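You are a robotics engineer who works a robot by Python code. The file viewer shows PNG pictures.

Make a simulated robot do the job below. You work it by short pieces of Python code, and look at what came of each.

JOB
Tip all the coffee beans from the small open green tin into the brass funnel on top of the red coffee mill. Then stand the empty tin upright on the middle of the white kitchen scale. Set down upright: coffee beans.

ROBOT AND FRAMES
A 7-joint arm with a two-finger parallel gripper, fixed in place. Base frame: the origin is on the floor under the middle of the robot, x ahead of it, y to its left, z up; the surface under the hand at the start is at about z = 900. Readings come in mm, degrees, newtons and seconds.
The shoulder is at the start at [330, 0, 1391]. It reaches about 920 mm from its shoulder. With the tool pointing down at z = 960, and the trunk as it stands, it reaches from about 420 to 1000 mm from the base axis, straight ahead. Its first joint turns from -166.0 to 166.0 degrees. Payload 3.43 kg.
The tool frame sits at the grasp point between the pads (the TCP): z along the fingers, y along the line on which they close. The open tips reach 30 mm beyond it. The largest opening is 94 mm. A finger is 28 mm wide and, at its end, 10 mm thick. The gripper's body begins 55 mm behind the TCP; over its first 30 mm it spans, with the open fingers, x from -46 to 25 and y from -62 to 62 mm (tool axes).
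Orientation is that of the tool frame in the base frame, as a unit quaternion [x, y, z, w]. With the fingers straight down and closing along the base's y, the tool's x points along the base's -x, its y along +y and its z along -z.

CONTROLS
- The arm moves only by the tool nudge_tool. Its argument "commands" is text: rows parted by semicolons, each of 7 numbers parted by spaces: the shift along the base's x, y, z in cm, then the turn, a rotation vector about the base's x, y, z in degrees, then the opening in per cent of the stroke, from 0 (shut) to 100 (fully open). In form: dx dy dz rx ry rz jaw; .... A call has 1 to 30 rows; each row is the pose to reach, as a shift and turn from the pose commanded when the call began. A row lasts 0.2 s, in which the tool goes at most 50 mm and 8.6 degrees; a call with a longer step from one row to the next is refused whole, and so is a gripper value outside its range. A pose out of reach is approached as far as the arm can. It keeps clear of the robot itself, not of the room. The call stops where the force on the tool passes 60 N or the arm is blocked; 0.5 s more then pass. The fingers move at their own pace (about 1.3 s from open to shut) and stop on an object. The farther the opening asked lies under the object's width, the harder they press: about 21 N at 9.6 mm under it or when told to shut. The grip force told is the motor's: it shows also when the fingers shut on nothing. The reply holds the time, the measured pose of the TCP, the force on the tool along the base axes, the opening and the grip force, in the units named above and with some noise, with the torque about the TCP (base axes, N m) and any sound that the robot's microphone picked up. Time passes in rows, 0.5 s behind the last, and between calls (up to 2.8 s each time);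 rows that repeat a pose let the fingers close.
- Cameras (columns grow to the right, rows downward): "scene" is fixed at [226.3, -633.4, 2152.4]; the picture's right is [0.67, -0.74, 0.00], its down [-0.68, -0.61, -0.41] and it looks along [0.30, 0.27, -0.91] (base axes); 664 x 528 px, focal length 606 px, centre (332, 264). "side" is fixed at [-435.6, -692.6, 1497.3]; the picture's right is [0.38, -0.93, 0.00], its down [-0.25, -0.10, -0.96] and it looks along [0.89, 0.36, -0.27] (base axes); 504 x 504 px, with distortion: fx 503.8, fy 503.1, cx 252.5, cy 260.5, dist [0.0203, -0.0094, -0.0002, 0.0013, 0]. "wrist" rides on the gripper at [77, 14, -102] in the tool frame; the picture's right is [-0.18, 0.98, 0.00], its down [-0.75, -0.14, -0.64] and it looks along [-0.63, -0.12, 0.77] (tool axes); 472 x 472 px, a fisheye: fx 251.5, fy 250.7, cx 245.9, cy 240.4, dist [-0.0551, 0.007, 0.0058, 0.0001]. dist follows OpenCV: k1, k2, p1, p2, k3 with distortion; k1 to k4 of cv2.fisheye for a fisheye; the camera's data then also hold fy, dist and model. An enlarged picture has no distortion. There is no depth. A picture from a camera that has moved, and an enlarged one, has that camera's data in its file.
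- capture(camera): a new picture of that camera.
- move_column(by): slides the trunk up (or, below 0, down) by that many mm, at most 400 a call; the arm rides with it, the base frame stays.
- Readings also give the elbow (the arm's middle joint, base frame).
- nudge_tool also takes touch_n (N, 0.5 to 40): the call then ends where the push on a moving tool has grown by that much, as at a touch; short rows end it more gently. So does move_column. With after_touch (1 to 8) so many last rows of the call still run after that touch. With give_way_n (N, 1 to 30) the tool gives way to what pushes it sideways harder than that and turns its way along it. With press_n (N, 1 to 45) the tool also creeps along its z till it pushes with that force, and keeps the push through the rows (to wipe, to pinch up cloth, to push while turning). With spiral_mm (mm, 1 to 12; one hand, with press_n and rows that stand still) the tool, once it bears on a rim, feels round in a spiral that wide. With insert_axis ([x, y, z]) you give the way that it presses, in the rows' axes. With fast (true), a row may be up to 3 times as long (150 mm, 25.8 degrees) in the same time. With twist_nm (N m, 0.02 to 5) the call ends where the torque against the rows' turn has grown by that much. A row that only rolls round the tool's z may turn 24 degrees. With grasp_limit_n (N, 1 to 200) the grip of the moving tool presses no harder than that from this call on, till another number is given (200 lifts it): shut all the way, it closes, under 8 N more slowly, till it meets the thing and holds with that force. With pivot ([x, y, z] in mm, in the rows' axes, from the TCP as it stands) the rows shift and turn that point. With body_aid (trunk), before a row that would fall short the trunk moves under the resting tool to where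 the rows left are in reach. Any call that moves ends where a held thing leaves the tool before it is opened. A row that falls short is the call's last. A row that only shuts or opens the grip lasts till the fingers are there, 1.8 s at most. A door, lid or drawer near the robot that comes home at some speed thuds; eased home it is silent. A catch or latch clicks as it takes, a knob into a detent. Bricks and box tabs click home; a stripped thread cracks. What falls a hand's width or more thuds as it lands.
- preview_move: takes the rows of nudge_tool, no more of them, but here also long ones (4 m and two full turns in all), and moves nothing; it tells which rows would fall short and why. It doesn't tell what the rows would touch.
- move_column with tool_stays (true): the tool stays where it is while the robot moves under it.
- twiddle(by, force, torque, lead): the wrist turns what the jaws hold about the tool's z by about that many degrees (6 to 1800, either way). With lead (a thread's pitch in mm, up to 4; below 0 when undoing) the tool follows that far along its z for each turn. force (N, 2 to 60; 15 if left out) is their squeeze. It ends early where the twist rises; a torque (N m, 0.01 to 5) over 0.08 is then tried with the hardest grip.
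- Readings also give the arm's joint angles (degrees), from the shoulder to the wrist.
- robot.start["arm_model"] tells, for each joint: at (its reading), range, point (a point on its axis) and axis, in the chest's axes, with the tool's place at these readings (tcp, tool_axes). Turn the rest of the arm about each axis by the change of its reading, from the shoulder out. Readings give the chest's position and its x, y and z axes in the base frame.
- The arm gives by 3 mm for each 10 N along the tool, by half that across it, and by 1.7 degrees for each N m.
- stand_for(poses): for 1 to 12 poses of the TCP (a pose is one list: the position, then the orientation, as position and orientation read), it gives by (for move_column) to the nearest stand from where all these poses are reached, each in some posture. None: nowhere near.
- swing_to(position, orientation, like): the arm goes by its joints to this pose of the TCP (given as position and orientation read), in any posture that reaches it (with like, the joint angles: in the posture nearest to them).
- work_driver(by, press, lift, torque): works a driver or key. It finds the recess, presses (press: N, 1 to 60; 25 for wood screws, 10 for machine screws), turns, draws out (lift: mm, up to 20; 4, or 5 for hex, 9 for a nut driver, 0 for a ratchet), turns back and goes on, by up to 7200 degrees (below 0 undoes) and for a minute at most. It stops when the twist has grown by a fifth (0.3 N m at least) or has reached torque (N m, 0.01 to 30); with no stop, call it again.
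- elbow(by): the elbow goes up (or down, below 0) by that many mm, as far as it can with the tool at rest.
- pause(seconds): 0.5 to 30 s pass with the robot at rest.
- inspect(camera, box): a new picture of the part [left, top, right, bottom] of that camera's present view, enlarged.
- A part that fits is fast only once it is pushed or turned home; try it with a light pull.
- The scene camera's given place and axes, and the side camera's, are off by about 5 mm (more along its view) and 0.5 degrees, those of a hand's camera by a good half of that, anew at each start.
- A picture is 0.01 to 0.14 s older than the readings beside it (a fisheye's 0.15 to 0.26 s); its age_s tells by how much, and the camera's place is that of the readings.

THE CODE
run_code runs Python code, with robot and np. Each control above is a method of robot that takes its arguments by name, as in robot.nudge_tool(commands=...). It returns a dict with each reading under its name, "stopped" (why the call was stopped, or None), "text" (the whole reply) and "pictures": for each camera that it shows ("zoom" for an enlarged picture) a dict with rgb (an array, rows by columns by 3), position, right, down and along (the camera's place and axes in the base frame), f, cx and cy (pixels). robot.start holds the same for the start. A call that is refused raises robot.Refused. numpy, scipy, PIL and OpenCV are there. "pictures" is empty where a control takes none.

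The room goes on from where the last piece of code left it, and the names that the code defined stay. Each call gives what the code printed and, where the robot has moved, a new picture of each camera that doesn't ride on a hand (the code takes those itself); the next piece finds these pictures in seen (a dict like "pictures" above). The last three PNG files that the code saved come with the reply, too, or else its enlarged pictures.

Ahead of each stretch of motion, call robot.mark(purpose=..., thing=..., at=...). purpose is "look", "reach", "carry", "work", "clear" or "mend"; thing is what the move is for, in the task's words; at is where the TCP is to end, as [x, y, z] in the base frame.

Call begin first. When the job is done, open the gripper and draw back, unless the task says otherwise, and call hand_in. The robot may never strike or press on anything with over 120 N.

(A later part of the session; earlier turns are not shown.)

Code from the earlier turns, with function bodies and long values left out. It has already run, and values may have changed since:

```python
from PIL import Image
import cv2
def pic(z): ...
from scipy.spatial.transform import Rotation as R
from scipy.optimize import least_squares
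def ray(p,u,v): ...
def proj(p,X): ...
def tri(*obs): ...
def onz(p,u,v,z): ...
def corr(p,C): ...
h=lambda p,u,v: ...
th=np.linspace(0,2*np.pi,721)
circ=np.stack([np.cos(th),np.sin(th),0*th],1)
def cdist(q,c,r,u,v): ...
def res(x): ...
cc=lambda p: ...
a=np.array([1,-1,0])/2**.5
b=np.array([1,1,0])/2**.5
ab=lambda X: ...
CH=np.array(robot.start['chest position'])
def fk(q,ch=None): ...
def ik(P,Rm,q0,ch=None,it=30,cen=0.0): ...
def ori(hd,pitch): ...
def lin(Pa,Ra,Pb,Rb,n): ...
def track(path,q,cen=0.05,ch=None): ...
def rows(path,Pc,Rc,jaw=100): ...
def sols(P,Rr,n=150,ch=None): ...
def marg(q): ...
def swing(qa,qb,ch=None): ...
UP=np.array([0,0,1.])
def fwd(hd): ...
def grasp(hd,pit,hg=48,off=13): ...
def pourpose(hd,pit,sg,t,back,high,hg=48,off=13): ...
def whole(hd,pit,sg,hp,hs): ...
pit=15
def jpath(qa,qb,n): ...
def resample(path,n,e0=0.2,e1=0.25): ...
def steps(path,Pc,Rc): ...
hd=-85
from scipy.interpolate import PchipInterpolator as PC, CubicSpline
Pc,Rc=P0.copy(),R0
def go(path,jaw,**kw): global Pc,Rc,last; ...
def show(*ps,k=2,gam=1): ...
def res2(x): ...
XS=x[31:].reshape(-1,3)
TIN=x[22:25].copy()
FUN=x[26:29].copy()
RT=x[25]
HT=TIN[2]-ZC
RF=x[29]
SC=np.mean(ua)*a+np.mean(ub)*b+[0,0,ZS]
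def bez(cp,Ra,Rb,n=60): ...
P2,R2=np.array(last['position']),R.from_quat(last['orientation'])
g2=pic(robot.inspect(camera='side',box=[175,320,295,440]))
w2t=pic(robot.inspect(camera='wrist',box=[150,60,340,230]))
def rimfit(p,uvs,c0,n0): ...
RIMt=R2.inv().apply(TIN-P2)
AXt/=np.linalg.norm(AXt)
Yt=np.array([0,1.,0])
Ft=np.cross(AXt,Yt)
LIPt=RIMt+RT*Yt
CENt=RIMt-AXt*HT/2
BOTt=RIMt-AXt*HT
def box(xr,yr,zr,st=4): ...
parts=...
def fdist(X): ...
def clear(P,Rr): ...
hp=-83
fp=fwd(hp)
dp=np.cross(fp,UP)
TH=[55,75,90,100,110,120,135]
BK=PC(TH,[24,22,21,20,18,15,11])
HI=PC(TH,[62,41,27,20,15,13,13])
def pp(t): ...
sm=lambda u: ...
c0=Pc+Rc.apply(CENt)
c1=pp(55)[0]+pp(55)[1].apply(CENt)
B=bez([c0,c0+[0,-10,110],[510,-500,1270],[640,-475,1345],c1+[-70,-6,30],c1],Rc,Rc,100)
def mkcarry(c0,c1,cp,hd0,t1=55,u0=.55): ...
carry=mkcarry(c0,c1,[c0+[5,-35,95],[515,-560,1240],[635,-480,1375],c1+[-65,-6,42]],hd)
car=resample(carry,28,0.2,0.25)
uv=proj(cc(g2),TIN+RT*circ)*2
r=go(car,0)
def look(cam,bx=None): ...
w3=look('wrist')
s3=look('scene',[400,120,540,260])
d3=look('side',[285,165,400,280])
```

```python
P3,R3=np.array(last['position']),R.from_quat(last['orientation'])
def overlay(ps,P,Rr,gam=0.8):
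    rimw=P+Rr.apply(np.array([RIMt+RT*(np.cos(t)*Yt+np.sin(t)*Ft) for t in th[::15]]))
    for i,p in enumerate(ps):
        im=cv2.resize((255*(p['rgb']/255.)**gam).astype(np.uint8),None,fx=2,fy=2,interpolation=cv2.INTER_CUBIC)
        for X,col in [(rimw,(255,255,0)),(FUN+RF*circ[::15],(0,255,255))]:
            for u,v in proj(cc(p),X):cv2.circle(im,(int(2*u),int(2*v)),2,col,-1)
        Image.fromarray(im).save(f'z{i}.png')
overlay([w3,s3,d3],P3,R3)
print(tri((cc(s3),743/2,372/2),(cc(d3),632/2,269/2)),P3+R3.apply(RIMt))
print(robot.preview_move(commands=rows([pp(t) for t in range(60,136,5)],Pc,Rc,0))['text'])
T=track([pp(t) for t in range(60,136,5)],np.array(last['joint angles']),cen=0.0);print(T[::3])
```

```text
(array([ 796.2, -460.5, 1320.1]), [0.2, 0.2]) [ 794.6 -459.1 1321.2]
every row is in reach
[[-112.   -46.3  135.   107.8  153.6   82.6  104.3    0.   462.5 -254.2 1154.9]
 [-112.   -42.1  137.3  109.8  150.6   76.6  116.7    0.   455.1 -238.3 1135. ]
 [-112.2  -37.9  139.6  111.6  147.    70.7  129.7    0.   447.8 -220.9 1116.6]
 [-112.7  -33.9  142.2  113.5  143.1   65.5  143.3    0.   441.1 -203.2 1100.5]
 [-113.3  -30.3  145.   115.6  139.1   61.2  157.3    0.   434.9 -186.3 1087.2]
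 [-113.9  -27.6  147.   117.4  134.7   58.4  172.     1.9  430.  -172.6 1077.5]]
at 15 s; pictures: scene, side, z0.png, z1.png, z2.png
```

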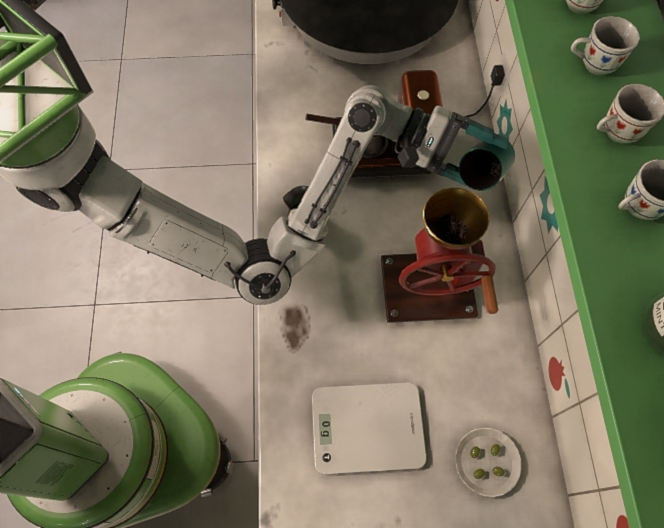

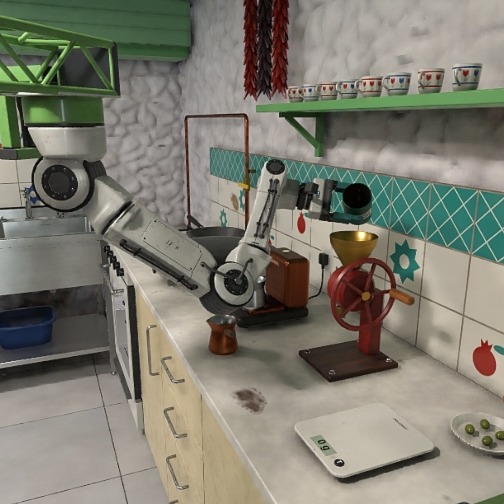

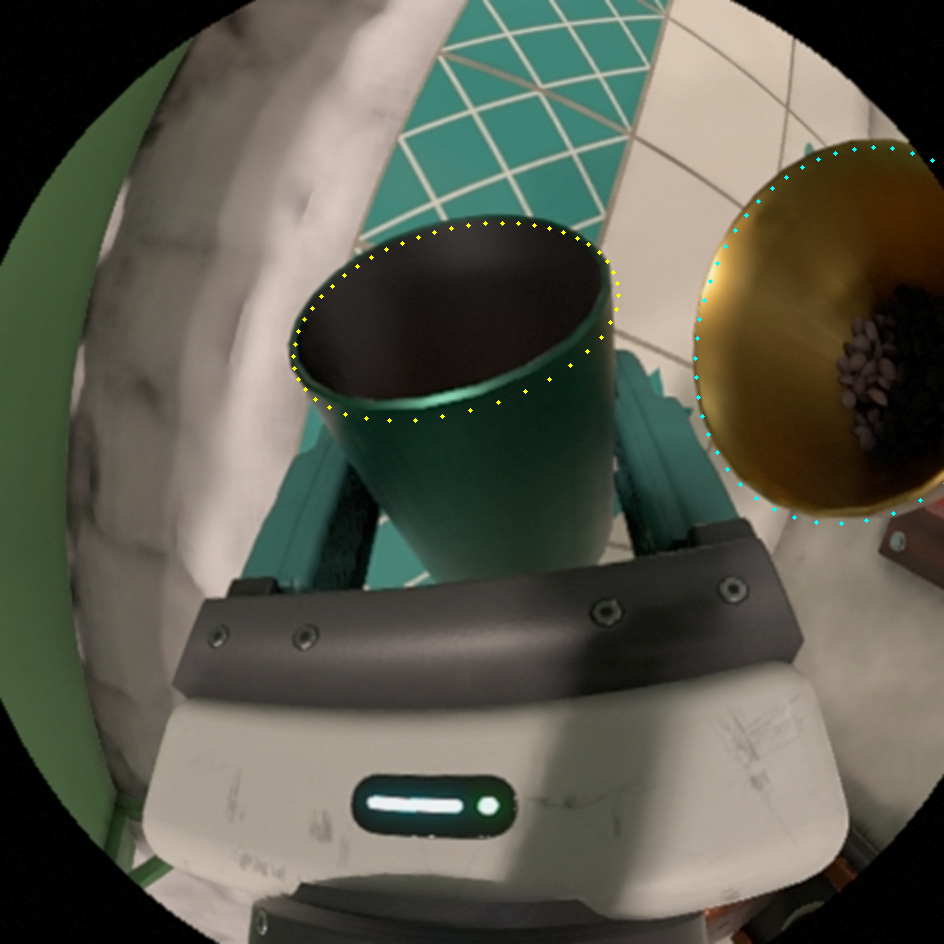

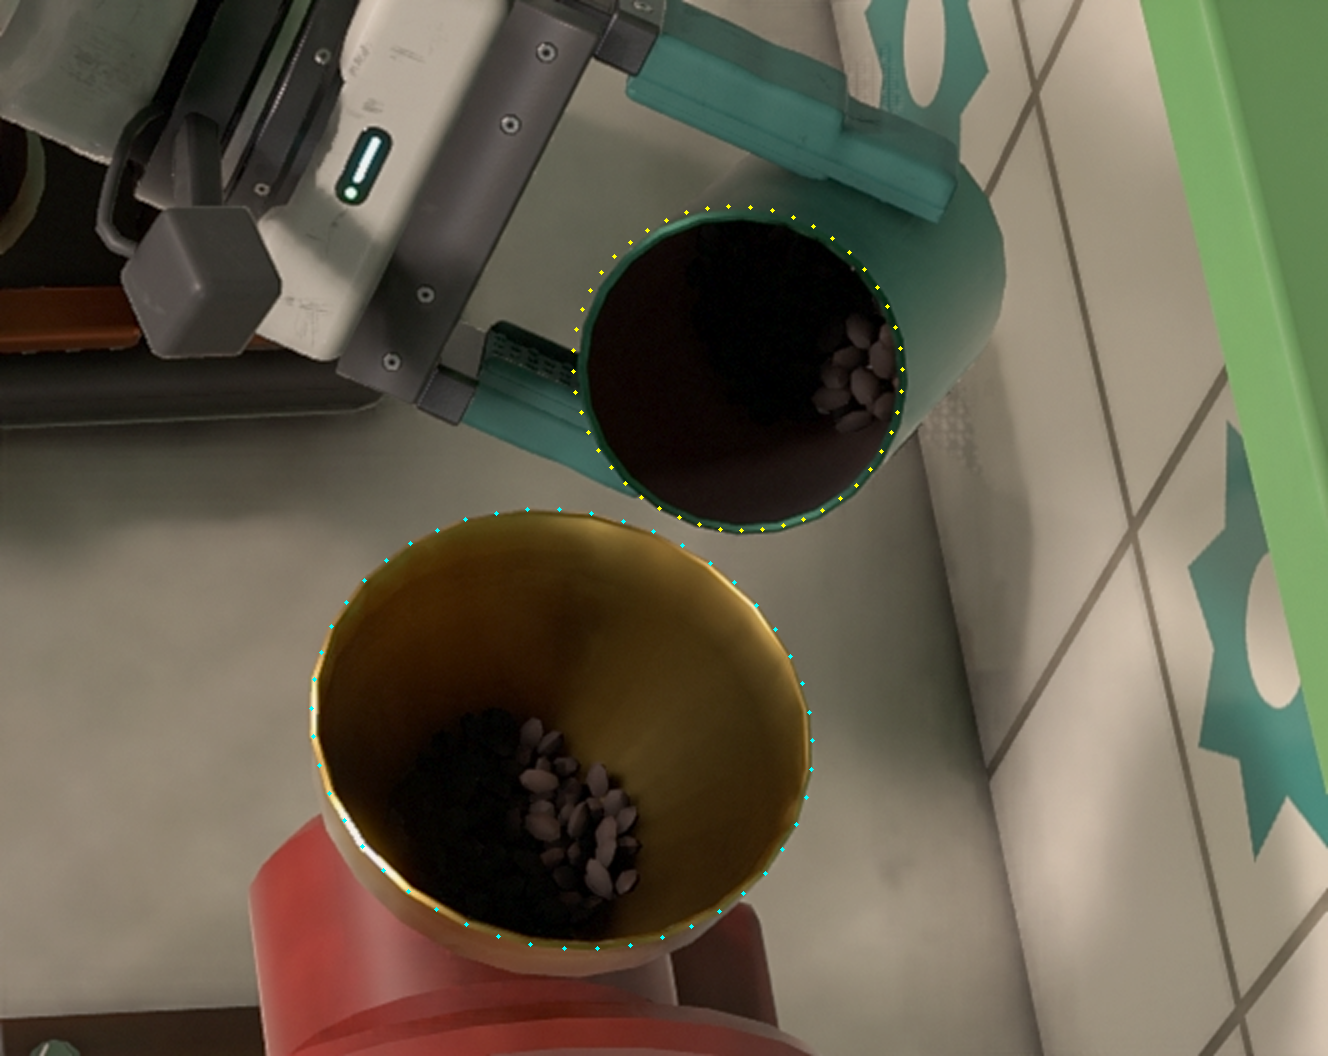

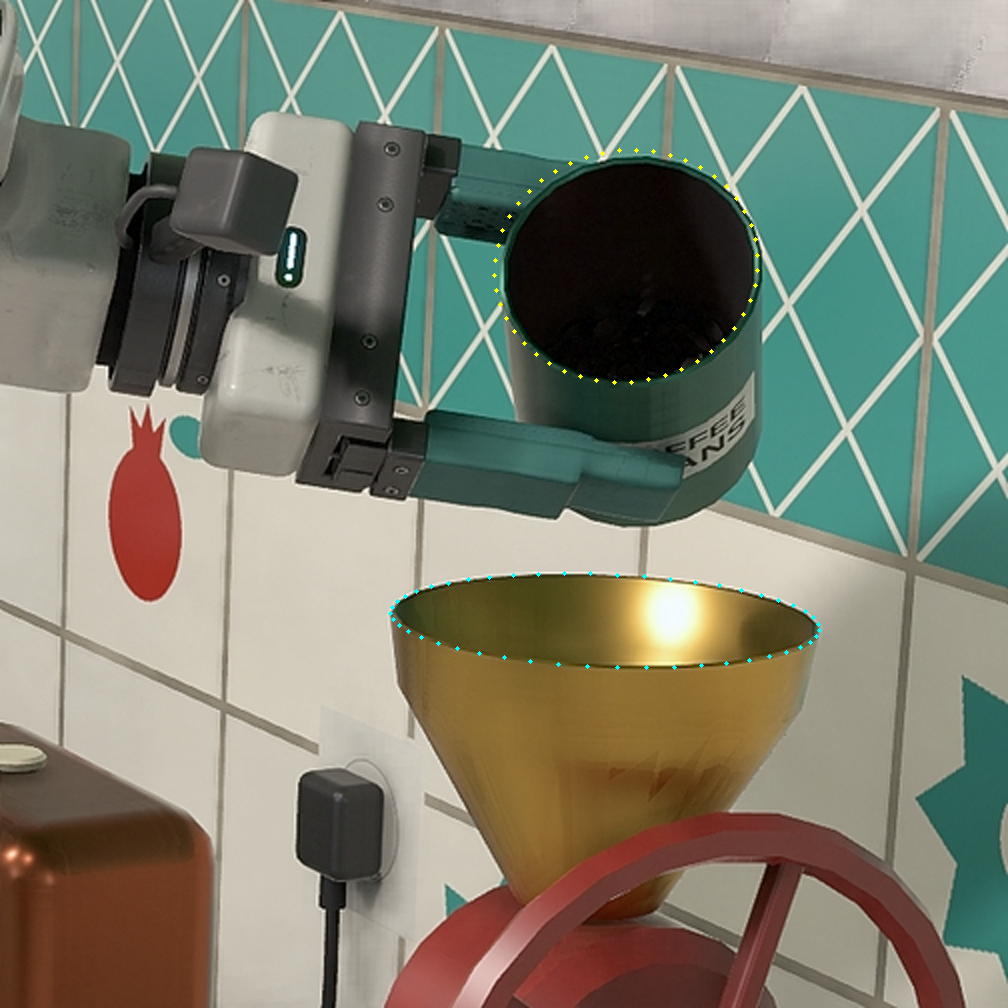

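```python
sched=PC([0,2,9,14,28,30],[55,59,84,94,111,112])
pth=[pp(float(sched(i))) for i in range(1,31)];print(steps(pth,Pc,Rc))
robot.mark(purpose='work',thing='tip the coffee beans into the brass funnel',at=[float(v) for v in pp(133)[0]])
r=go(pth,0)
w4=look('wrist');s4=look('scene',[400,130,530,260]);d4=look('side',[295,170,395,270])
show(w4,s4,d4,gam=0.7)
```

```text
(np.float64(1.9), np.float64(4.11))
time_s: 21.6
position: [794.5, -445.3, 1294.1]
orientation: [-0.002, -0.674, 0.689, -0.268]
wrist_force: [0.6, -0.2, -0.7]
wrist_torque: [0.02, 0.07, 0.01]
gripper_width: 70.8
grasp_force: 21.2
joint angles: [-108.5, -35.1, 136.6, 114.7, 142.2, 66.8, 153.0]
elbow: [426.5, -213.1, 1104.6]
joints allow a turn about the tool's z of: [20.0, -350.0]
trunk travel left (down, up): [-586.0, 24.0]
chest position: [330.8, 1.5, 1391.1]
chest axes: [[1.0, 0.0, -0.0002], [0.0, 1.0, 0.0001], [0.0002, -0.0001, 1.0]]
at 22 s; pictures: scene, side, z0.png, z1.png, z2.png
```

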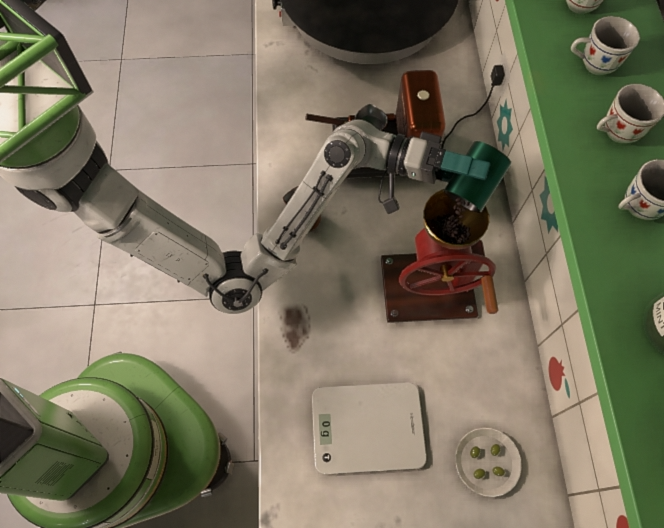

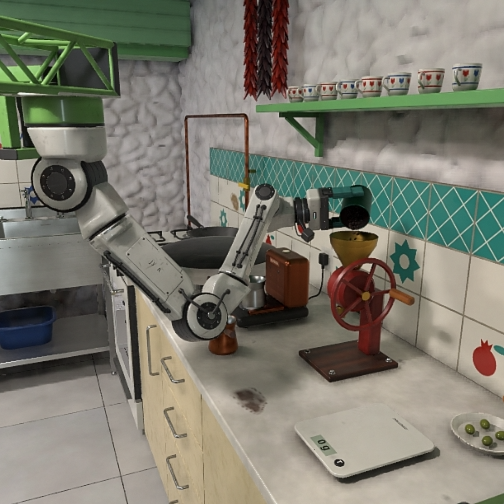

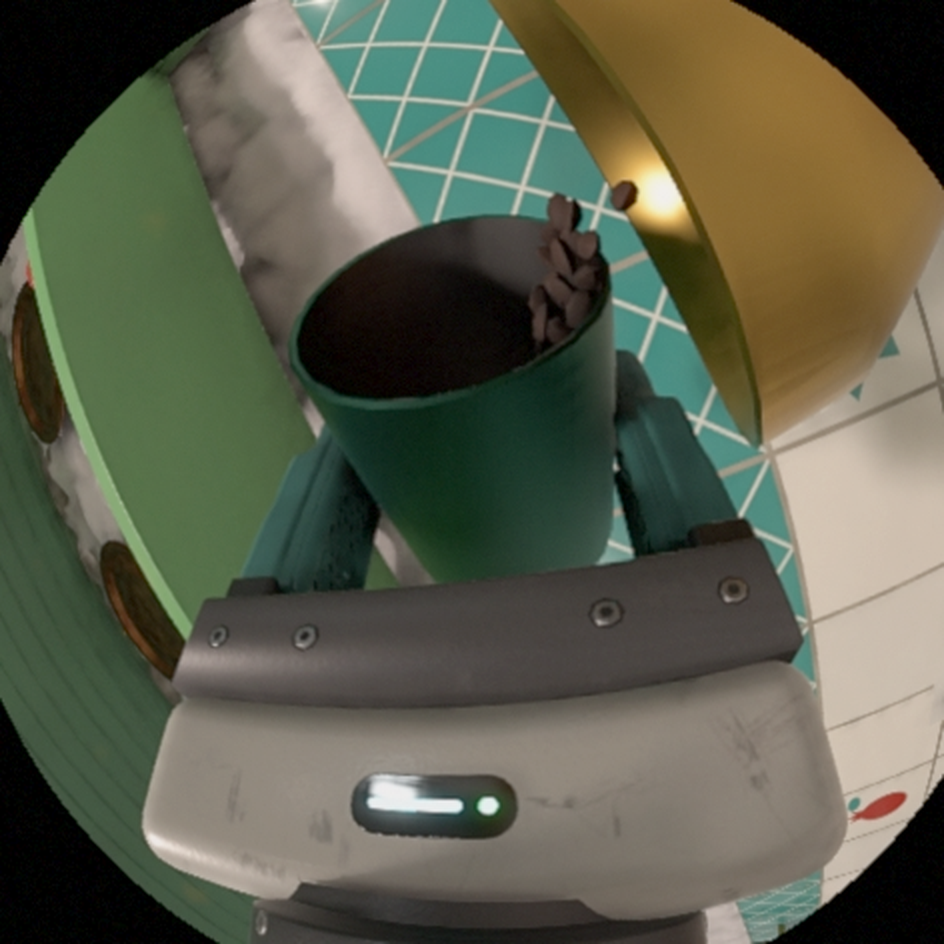

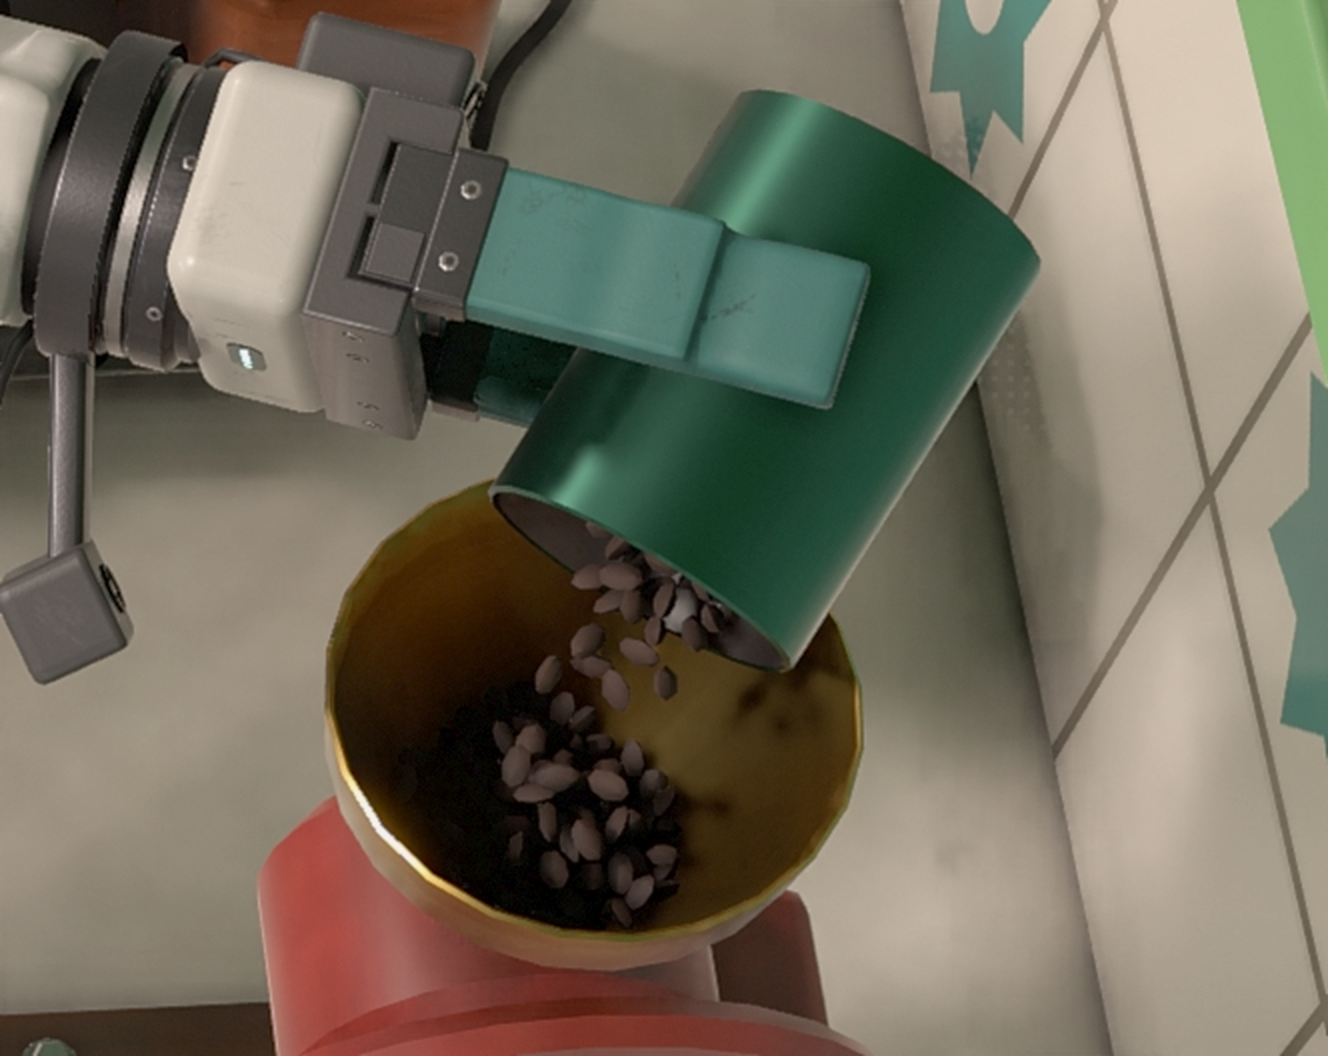

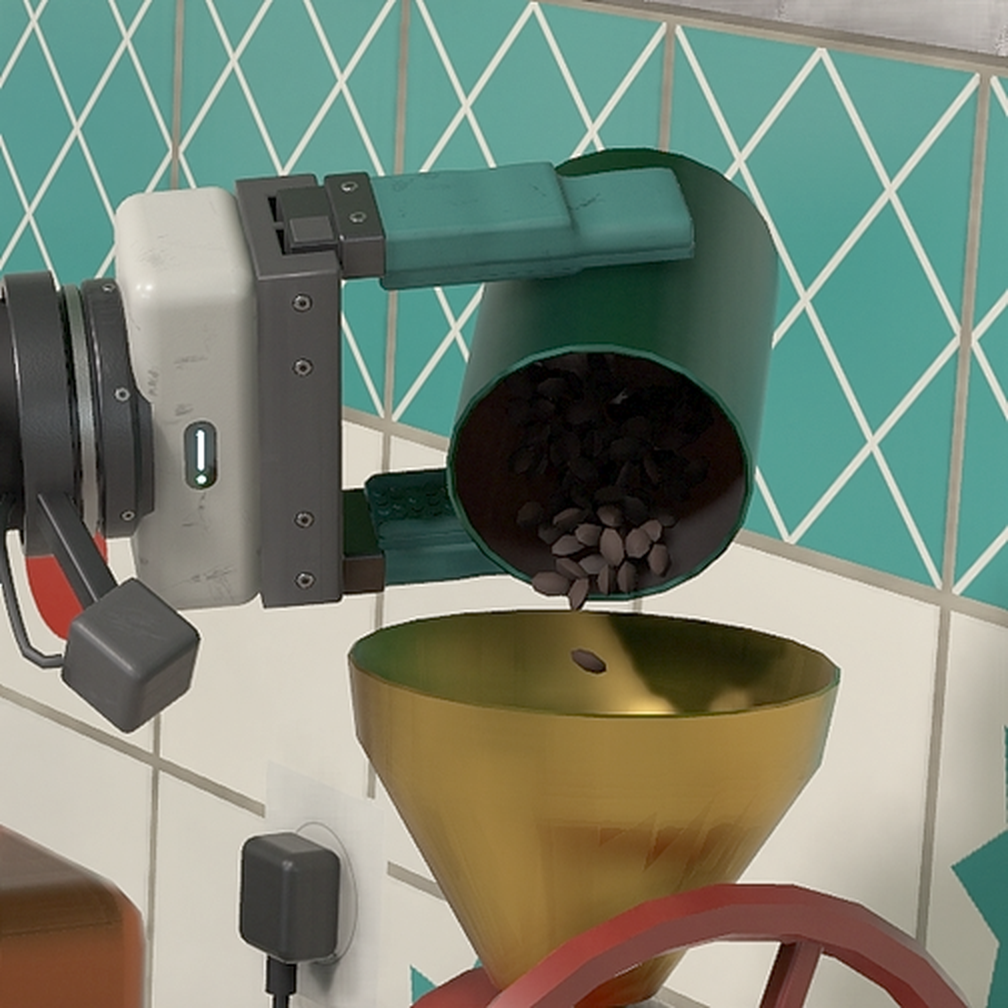

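```python
sched=PC([0,12,21,24],[112,120,131,133])
pth=[pp(float(sched(i))) for i in range(1,25)]
r=go(pth,0)
w5=look('wrist');s5=look('scene',[400,130,530,260]);d5=look('side',[295,170,395,270])
show(w5,s5,d5,gam=0.6)
```

```text
time_s: 30.6
position: [770.6, -448.6, 1301.0]
orientation: [-0.133, -0.628, 0.664, -0.384]
wrist_force: [-0.1, -0.4, -0.4]
wrist_torque: [0.02, -0.02, -0.03]
gripper_width: 70.8
grasp_force: 20.8
joint angles: [-109.9, -29.8, 141.1, 117.4, 135.6, 61.4, 172.5]
elbow: [426.3, -187.9, 1083.6]
joints allow a turn about the tool's z of: [0.0, -360.0]
trunk travel left (down, up): [-586.0, 24.0]
chest position: [330.7, 1.5, 1391.2]
chest axes: [[1.0, 0.0, -0.0002], [0.0, 1.0, 0.0001], [0.0002, -0.0001, 1.0]]
at 31 s; pictures: scene, side, z0.png, z1.png, z2.png
```

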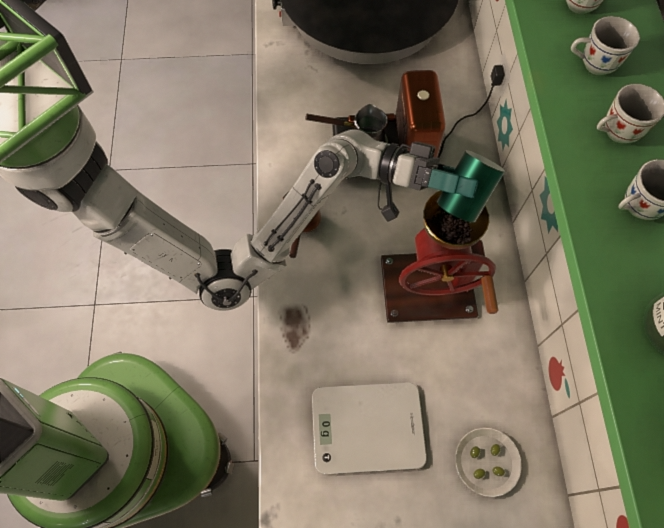

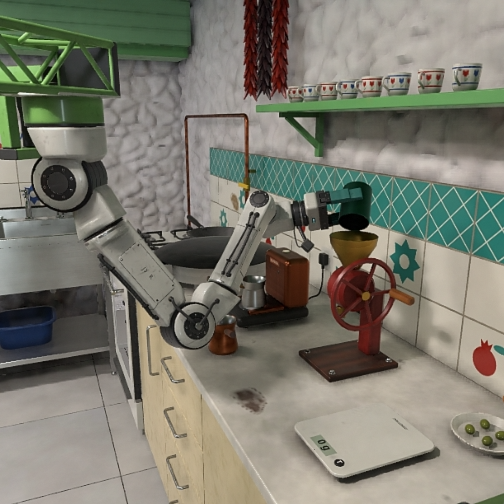

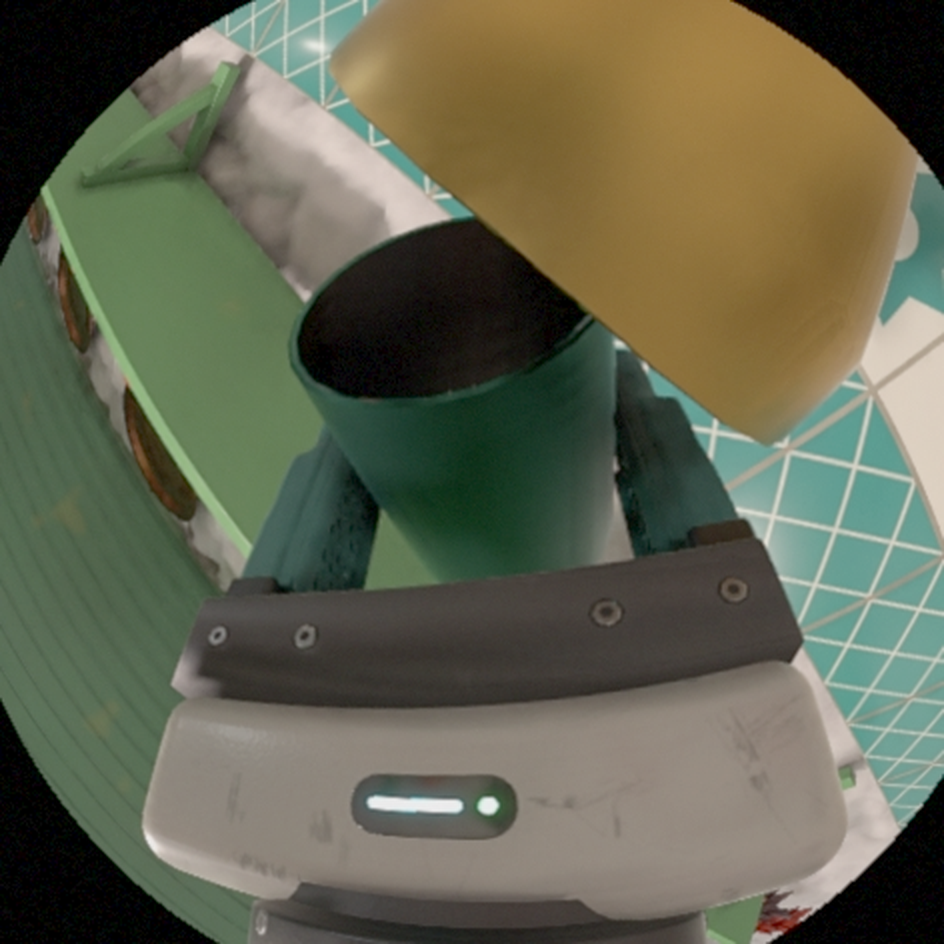

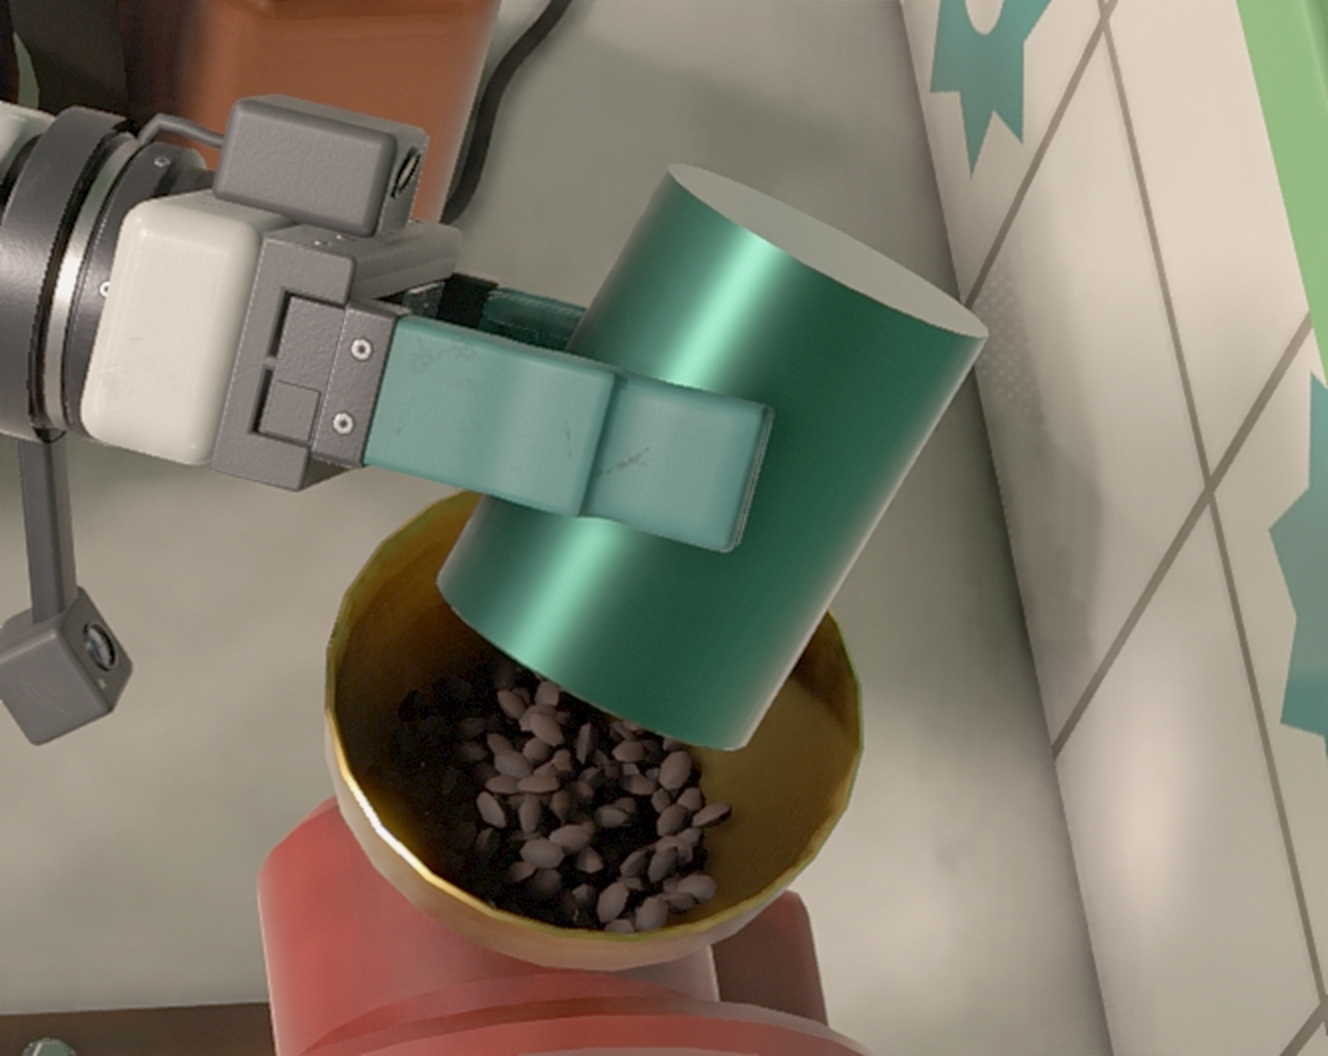

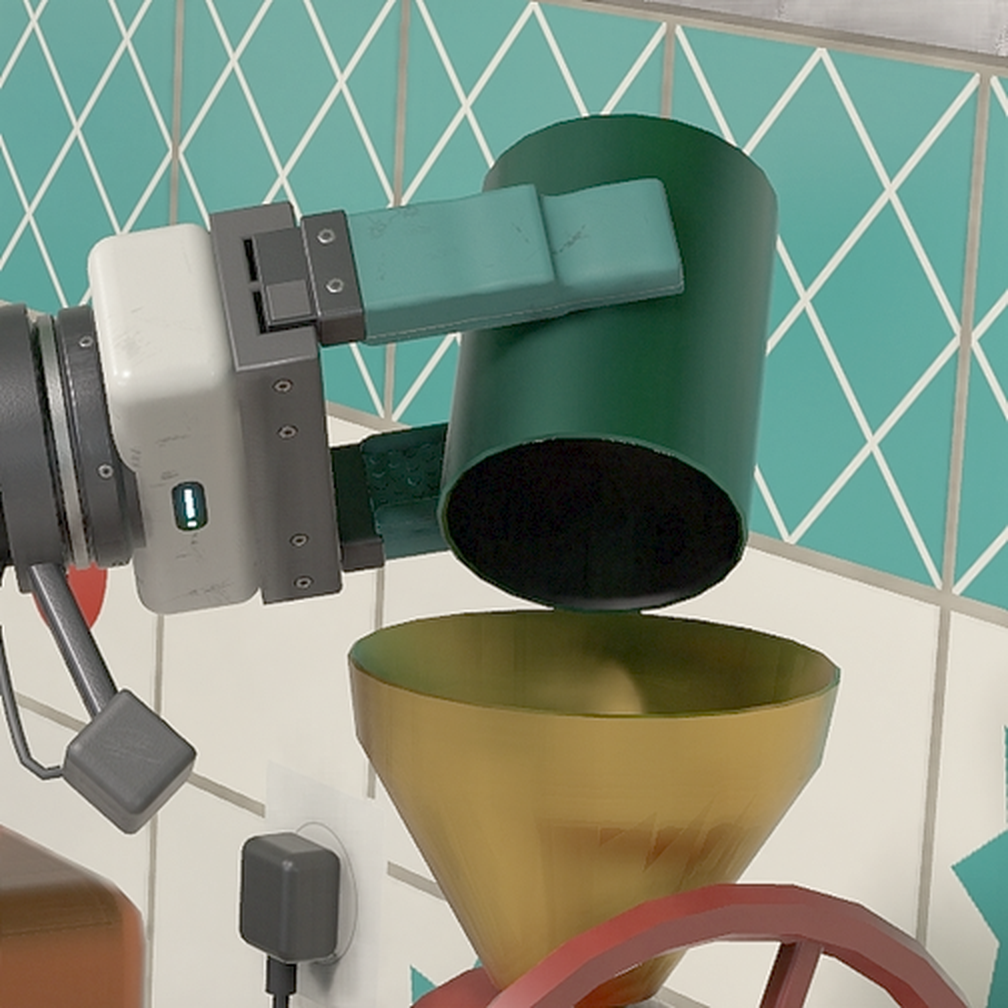

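```python
hs=-85;Rs=ori(hs,pit)
cA=Pc+Rc.apply(CENt);cB=SC+UP*(HT/2+12)
cM=cA+[-8,-2,24]
def poseC(c_,tl,hh):
    Rr=R.from_rotvec(fp*np.radians(tl))*ori(hh,pit);return c_-Rr.apply(CENt),Rr
back1=[poseC(c_,133+(80-133)*i/60,hp) for i,(c_,_) in enumerate(bez([cA,cA+[0,0,16],cM],Rc,Rc))]
b1=resample(back1,10,0.3,0.3);print(steps(b1,Pc,Rc))
back2=[poseC(c_,80*np.clip(1-i/100/0.62,0,1)**1.3,hp+(hs-hp)*i/100) for i,(c_,_) in enumerate(bez([cM,cM+[-90,-8,22],[540,-505,1330],[440,-560,1150],cB+[0,0,70],cB],Rc,Rc,100))]
b2=resample(back2,27,0.15,0.3);print(steps(b2,*b1[-1]))
for P,Rr in b1+b2:print(P,round(np.degrees(np.arccos(Rr.apply(AXt)[2]))),clear(P,Rr),round(np.linalg.norm(P-Rr.apply([0,0,205])-CH)))
Pe=b2[-1][0]-[0,0,12]
print(robot.preview_move(commands=rows(b1[1::2]+b2[::2]+[(Pe,Rs),(Pe-fwd(hs)*80+[0,0,30],Rs),(Pe-fwd(hs)*130+[0,0,110],Rs)],Pc,Rc,0))['text'])
T=track(b1+b2,np.array(last['joint angles']),cen=0.0);print(T[::3])
```

```text
(np.float64(4.3), np.float64(7.58))
(np.float64(37.9), np.float64(5.71))
[ 769.1 -448.3 1301.2] 132 {'tin': 37, 'fing': 16, 'body': 12, 'cam': 25} 472
[ 768.9 -448.4 1303.6] 128 {'tin': 39, 'fing': 16, 'body': 13, 'cam': 27} 469
[ 768.5 -448.5 1307.3] 122 {'tin': 43, 'fing': 19, 'body': 15, 'cam': 30} 464
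[ 767.7 -448.6 1311.5] 114 {'tin': 48, 'fing': 23, 'body': 20, 'cam': 37} 459
[ 766.6 -448.9 1315.4] 107 {'tin': 53, 'fing': 27, 'body': 26, 'cam': 48} 455
[ 765.2 -449.2 1318.9] 99 {'tin': 57, 'fing': 33, 'body': 33, 'cam': 59} 451
[ 763.6 -449.7 1322.2] 91 {'tin': 57, 'fing': 39, 'body': 41, 'cam': 72} 447
[ 762.  -450.1 1324.6] 85 {'tin': 54, 'fing': 42, 'body': 46, 'cam': 83} 445
[ 760.9 -450.3 1326. ] 81 {'tin': 53, 'fing': 44, 'body': 47, 'cam': 89} 444
[ 760.5 -450.4 1326.4] 80 {'tin': 52, 'fing': 44, 'body': 48, 'cam': 92} 444
[ 758.6 -450.6 1326.9] 79 {'tin': 52, 'fing': 45, 'body': 48, 'cam': 94} 442
[ 752.6 -451.2 1328.3] 77 {'tin': 54, 'fing': 46, 'body': 49, 'cam': 100} 438
[ 742.4 -452.4 1330.3] 74 {'tin': 58, 'fing': 49, 'body': 52, 'cam': 111} 430
[ 727.4 -454.4 1332.3] 69 {'tin': 65, 'fing': 51, 'body': 56, 'cam': 126} 421
[ 709.4 -457.3 1333. ] 63 {'tin': 64, 'fing': 50, 'body': 63, 'cam': 143} 410
[ 690.7 -460.8 1332.1] 57 {'tin': 49, 'fing': 52, 'body': 73, 'cam': 158} 400
[ 671.5 -464.9 1329.3] 52 {'tin': 40, 'fing': 60, 'body': 78, 'cam': 173} 391
[ 651.9 -469.5 1324.4] 46 {'tin': 45, 'fing': 74, 'body': 86, 'cam': 186} 383
[ 632.3 -474.5 1317.5] 41 {'tin': 56, 'fing': 89, 'body': 94, 'cam': 196} 376
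[ 612.7 -480.  1308.4] 35 {'tin': 61, 'fing': 107, 'body': 97, 'cam': 200} 370
[ 593.2 -485.7 1297.2] 30 {'tin': 62, 'fing': 126, 'body': 98, 'cam': 203} 366
[ 574.  -491.8 1283.8] 25 {'tin': 72, 'fing': 140, 'body': 104, 'cam': 204} 364
[ 555.3 -498.  1268.4] 20 {'tin': 85, 'fing': 152, 'body': 108, 'cam': 206} 364
[ 537.1 -504.4 1250.9] 16 {'tin': 94, 'fing': 165, 'body': 111, 'cam': 207} 366
[ 519.5 -510.9 1231.3] 11 {'tin': 107, 'fing': 178, 'body': 110, 'cam': 208} 370
[ 502.6 -517.4 1209.6] 7 {'tin': 123, 'fing': 190, 'body': 112, 'cam': 204} 377
[ 486.2 -523.9 1185.3] 3 {'tin': 141, 'fing': 202, 'body': 118, 'cam': 200} 386
[ 469.7 -530.7 1156.7] 0 {'tin': 159, 'fing': 214, 'body': 128, 'cam': 198} 400
[ 453.6 -537.6 1123.1] 0 {'tin': 176, 'fing': 227, 'body': 140, 'cam': 202} 417
[ 441.2 -543.  1090.8] 0 {'tin': 190, 'fing': 238, 'body': 152, 'cam': 206} 436
[ 432.7 -546.7 1061.8] 0 {'tin': 199, 'fing': 248, 'body': 161, 'cam': 210} 455
[ 427.2 -549.1 1036.8] 0 {'tin': 205, 'fing': 254, 'body': 166, 'cam': 213} 471
[ 424.1 -550.4 1016. ] 0 {'tin': 209, 'fing': 259, 'body': 170, 'cam': 215} 485
[ 422.7 -551.   999.7] 0 {'tin': 212, 'fing': 263, 'body': 172, 'cam': 216} 497
[ 422.2 -551.2  988. ] 0 {'tin': 214, 'fing': 265, 'body': 173, 'cam': 217} 505
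[ 422.  -551.2  981. ] 0 {'tin': 215, 'fing': 266, 'body': 174, 'cam': 217} 510
[ 422.  -551.2  978.7] 0 {'tin': 215, 'fing': 267, 'body': 174, 'cam': 217} 511
would fall short: row 9, 10, 11, 12, 13, 14, 15, 16 (row 9: joint 3, 5 at its end (1 is at the shoulder); short by 11.0 mm and 3.0 degrees; another posture of the arm reaches the last pose; with body_aid the robot looks for a place from which the rows are in reach)
[[-109.4  -30.   140.9  117.3  136.3   61.3  171.     0.   422.8 -189.3 1085.1]
 [-105.7  -33.6  138.1  118.8  145.    66.   151.     0.   416.5 -211.6 1098.3]
 [-102.1  -39.6  134.7  119.7  154.1   74.7  128.4    0.   410.2 -243.9 1122.8]
 [-100.7  -43.   133.1  119.8  157.9   79.6  118.2    0.   407.8 -260.2 1137.9]
 [ -97.7  -44.1  132.2  121.9  161.2   82.5  111.4    0.   395.3 -268.3 1142.9]
 [ -96.9  -38.8  141.1  127.3  164.    85.2   86.    10.2  384.8 -248.7 1120.9]
 [ -94.2  -32.9  147.   131.5  164.    86.1   62.5   25.5  367.8 -224.  1097.3]
 [ -86.   -26.7  147.   133.4  164.    83.    43.8   42.5  337.3 -193.9 1074.4]
 [ -77.2  -17.6  147.   132.1  164.    73.6   25.3   55.   318.9 -141.7 1047.8]
 [ -54.7  -10.   131.3  126.1  164.    58.8   12.2   63.2  302.1  -87.2 1030.8]
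 [ -25.9  -32.8   86.5  116.   164.    51.1   48.1    7.3  168.  -118.9 1078.6]
 [ -22.3  -29.8   82.   108.1  158.5   42.3   52.6    0.   178.4 -100.7 1067.1]
 [ -21.5  -28.2   81.1  105.2  155.7   39.6   54.2    0.   185.8  -95.2 1062.1]]
at 31 s; pictures: scene, side
```

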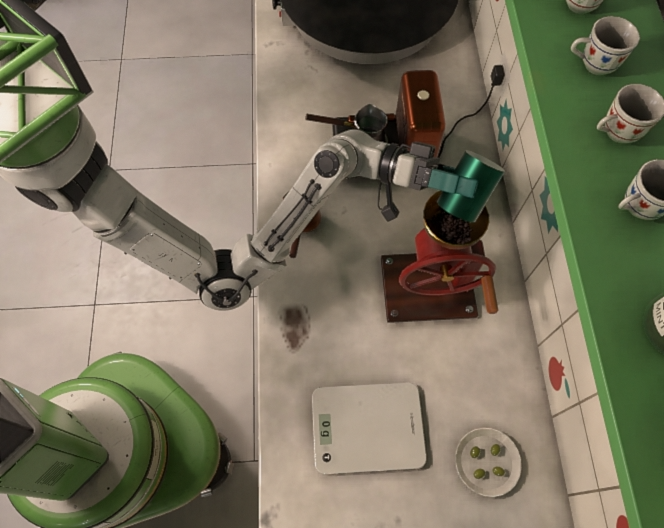

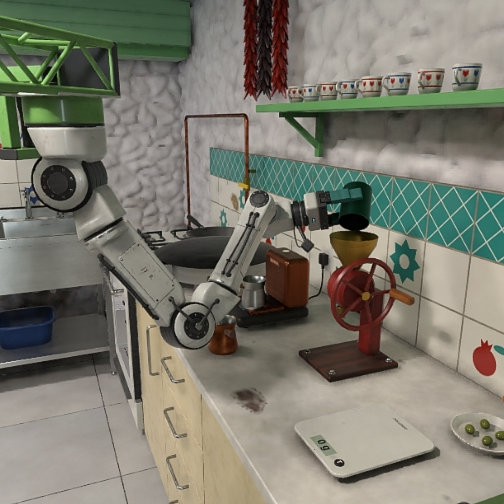

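```python
def poseC(c_,tl,hh):
    Rr=R.from_rotvec(fwd(hh)*np.radians(tl))*ori(hh,pit);return c_-Rr.apply(CENt),Rr
def mkback(hm,hs,ue):
    back1=[poseC(c_,133+(80-133)*i/60,hp+(hm-hp)*(i/60)**2) for i,(c_,_) in enumerate(bez([cA,cA+[0,0,16],cM],Rc,Rc))]
    back2=[poseC(c_,80*np.clip(1-i/100/0.62,0,1)**1.3,hm+(hs-hm)*(1-np.clip(1-i/100/ue,0,1)**1.5)) for i,(c_,_) in enumerate(bez([cM,cM+[-90,-8,22],[540,-505,1330],[440,-560,1150],cB+[0,0,70],cB],Rc,Rc,100))]
    return resample(back1,10,0.3,0.3),resample(back2,27,0.15,0.3)
for hm,hs,ue in [(-85,-95,.7),(-86,-105,.7),(-87,-112,.8),(-88,-120,.8)]:
    b1,b2=mkback(hm,hs,ue);Rs=b2[-1][1];Pe=b2[-1][0]-[0,0,12]
    print(hm,hs,robot.preview_move(commands=rows(b1[1::2]+b2[::2]+[(Pe,Rs),(Pe-fwd(hs)*80+[0,0,30],Rs),(Pe-fwd(hs)*120+[0,0,100],Rs)],Pc,Rc,0))['text'])
    T=track(b1+b2,np.array(last['joint angles']),cen=0.0);print(T[9::4])
```

```text
-85 -95 every row is in reach
[[-102.1  -43.1  133.5  119.3  155.4   81.2  118.7    0.   414.2 -258.8 1138.4]
 [ -97.7  -44.9  132.   122.9  159.3   87.3  107.     0.   395.7 -271.8 1146.8]
 [ -88.3  -44.7  130.6  128.7  164.    94.8   83.9    1.4  350.5 -277.5 1145.5]
 [ -76.9  -38.   128.2  131.9  164.    93.5   61.1    0.3  303.5 -245.4 1113.9]
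 [ -58.7  -31.5  115.6  130.   161.1   84.4   46.3    0.   251.6 -193.4 1084. ]
 [ -34.8  -22.7   97.6  119.7  155.5   62.9   43.9    0.   230.4 -113.1 1051.4]
 [ -24.6  -19.5   87.7  108.4  148.4   49.    51.4    0.   234.7  -83.3 1041.6]]
-86 -105 every row is in reach
[[-102.8  -43.1  133.6  119.1  154.2   82.1  118.9    0.   417.4 -258.1 1138.8]
 [ -99.3  -45.1  132.3  122.3  156.5   89.2  107.6    0.   403.1 -270.7 1147.8]
 [ -89.8  -47.4  128.2  127.3  159.9   99.9   87.4    0.   358.9 -287.3 1157.9]
 [ -77.   -46.8  120.3  129.5  160.5  103.4   71.7    0.   298.3 -281.5 1151.4]
 [ -62.4  -44.3  107.6  126.9  157.6   99.6   61.6    0.   238.4 -251.5 1134. ]
 [ -47.   -39.3   91.9  117.   151.2   85.3   66.     0.   196.9 -196.5 1105.6]
 [ -42.4  -36.    84.2  105.8  144.8   74.8   75.6    0.   196.9 -170.6 1089.3]]
-87 -112 every row is in reach
[[-103.5  -43.2  133.8  118.8  153.    82.9  119.1    0.   420.6 -257.4 1139.2]
 [-100.3  -45.2  132.5  121.9  154.8   90.3  107.8    0.   407.8 -269.9 1148.3]
 [ -91.4  -47.5  128.5  126.6  157.2  101.7   87.6    0.   366.8 -286.9 1158.5]
 [ -79.3  -46.8  120.9  128.4  157.   106.2   71.9    0.   309.5 -283.1 1152. ]
 [ -65.8  -44.1  109.1  125.3  153.8  103.7   62.2    0.   253.3 -256.3 1133.9]
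 [ -52.6  -38.2   95.7  114.7  147.2   92.    67.1    0.   219.2 -205.6 1102.5]
 [ -48.5  -34.3   89.1  103.2  141.9   82.    77.     0.   220.1 -179.5 1085.2]]
-88 -120 every row is in reach
[[-104.2  -43.3  134.   118.5  151.8   83.7  119.4    0.   423.8 -256.7 1139.7]
 [-101.5  -45.4  132.7  121.3  152.6   91.7  108.2    0.   413.9 -268.9 1149.2]
 [ -93.7  -47.9  128.9  125.4  153.1  104.4   88.1    0.   378.7 -286.7 1160.4]
 [ -82.9  -47.3  121.8  126.4  151.8  110.4   72.5    0.   326.7 -286.2 1154.8]
 [ -70.9  -44.4  111.5  122.4  148.6  109.6   63.1    0.   275.3 -264.1 1136.2]
 [ -59.8  -37.7  100.9  111.   143.    99.5   68.6    0.   245.5 -217.5 1102.4]
 [ -56.3  -33.2   95.8   99.2  139.    89.6   78.7    0.   247.3 -190.7 1083.4]]
at 31 s; pictures: scene, side
```

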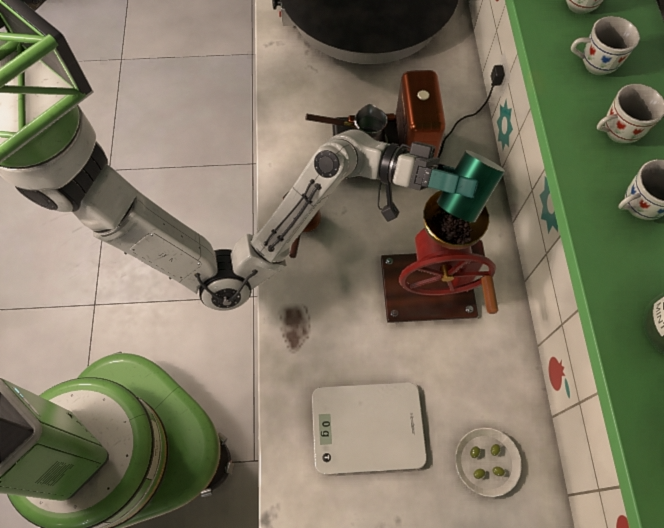

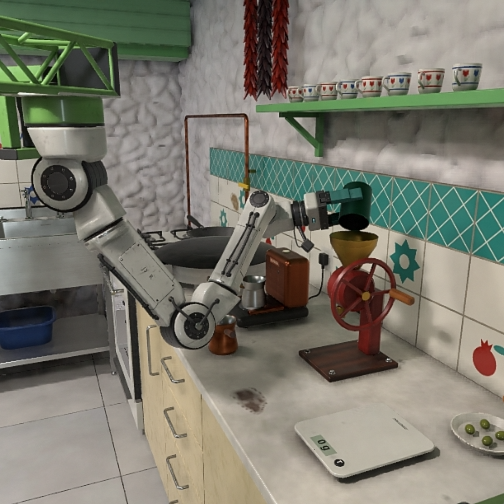

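```python
hs=-100
b1,b2=mkback(-86,hs,.7);print(steps(b1,Pc,Rc),steps(b2,*b1[-1]))
print([min(clear(*p).values()) for p in b1+b2])
Rs=b2[-1][1];Pe=b2[-1][0]-[0,0,12]
assert min(min(clear(*p).values()) for p in b1+b2)>=10
robot.mark(purpose='carry',thing='empty green tin, to the white kitchen scale',at=[float(v) for v in Pe])
r=go(b1,0)
s6=look('scene',[400,130,530,260]);d6=look('side',[305,160,390,245]);w6=look('wrist')
show(s6,d6,w6,gam=0.5)
```

```text
(np.float64(4.3), np.float64(7.59)) (np.float64(38.0), np.float64(5.77))
[12, 13, 15, 20, 26, 33, 39, 42, 44, 44, 45, 46, 48, 51, 50, 49, 40, 44, 54, 58, 61, 72, 84, 94, 96, 94, 93, 97, 107, 118, 126, 131, 134, 135, 136, 137, 137]
time_s: 32.9
position: [761.5, -450.8, 1326.9]
orientation: [-0.177, 0.7, -0.689, 0.057]
wrist_force: [0.1, 0.2, -0.4]
wrist_torque: [0.02, 0.03, 0.0]
gripper_width: 70.8
grasp_force: 20.6
joint angles: [-101.2, -45.0, 130.9, 119.1, 155.1, 83.4, 121.1]
elbow: [409.0, -269.7, 1146.4]
joints allow a turn about the tool's z of: [60.0, -310.0]
trunk travel left (down, up): [-586.0, 24.0]
chest position: [330.7, 1.5, 1391.5]
chest axes: [[1.0, 0.0, -0.0002], [0.0, 1.0, 0.0001], [0.0002, -0.0001, 1.0]]
at 33 s; pictures: scene, side, z0.png, z1.png, z2.png
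```

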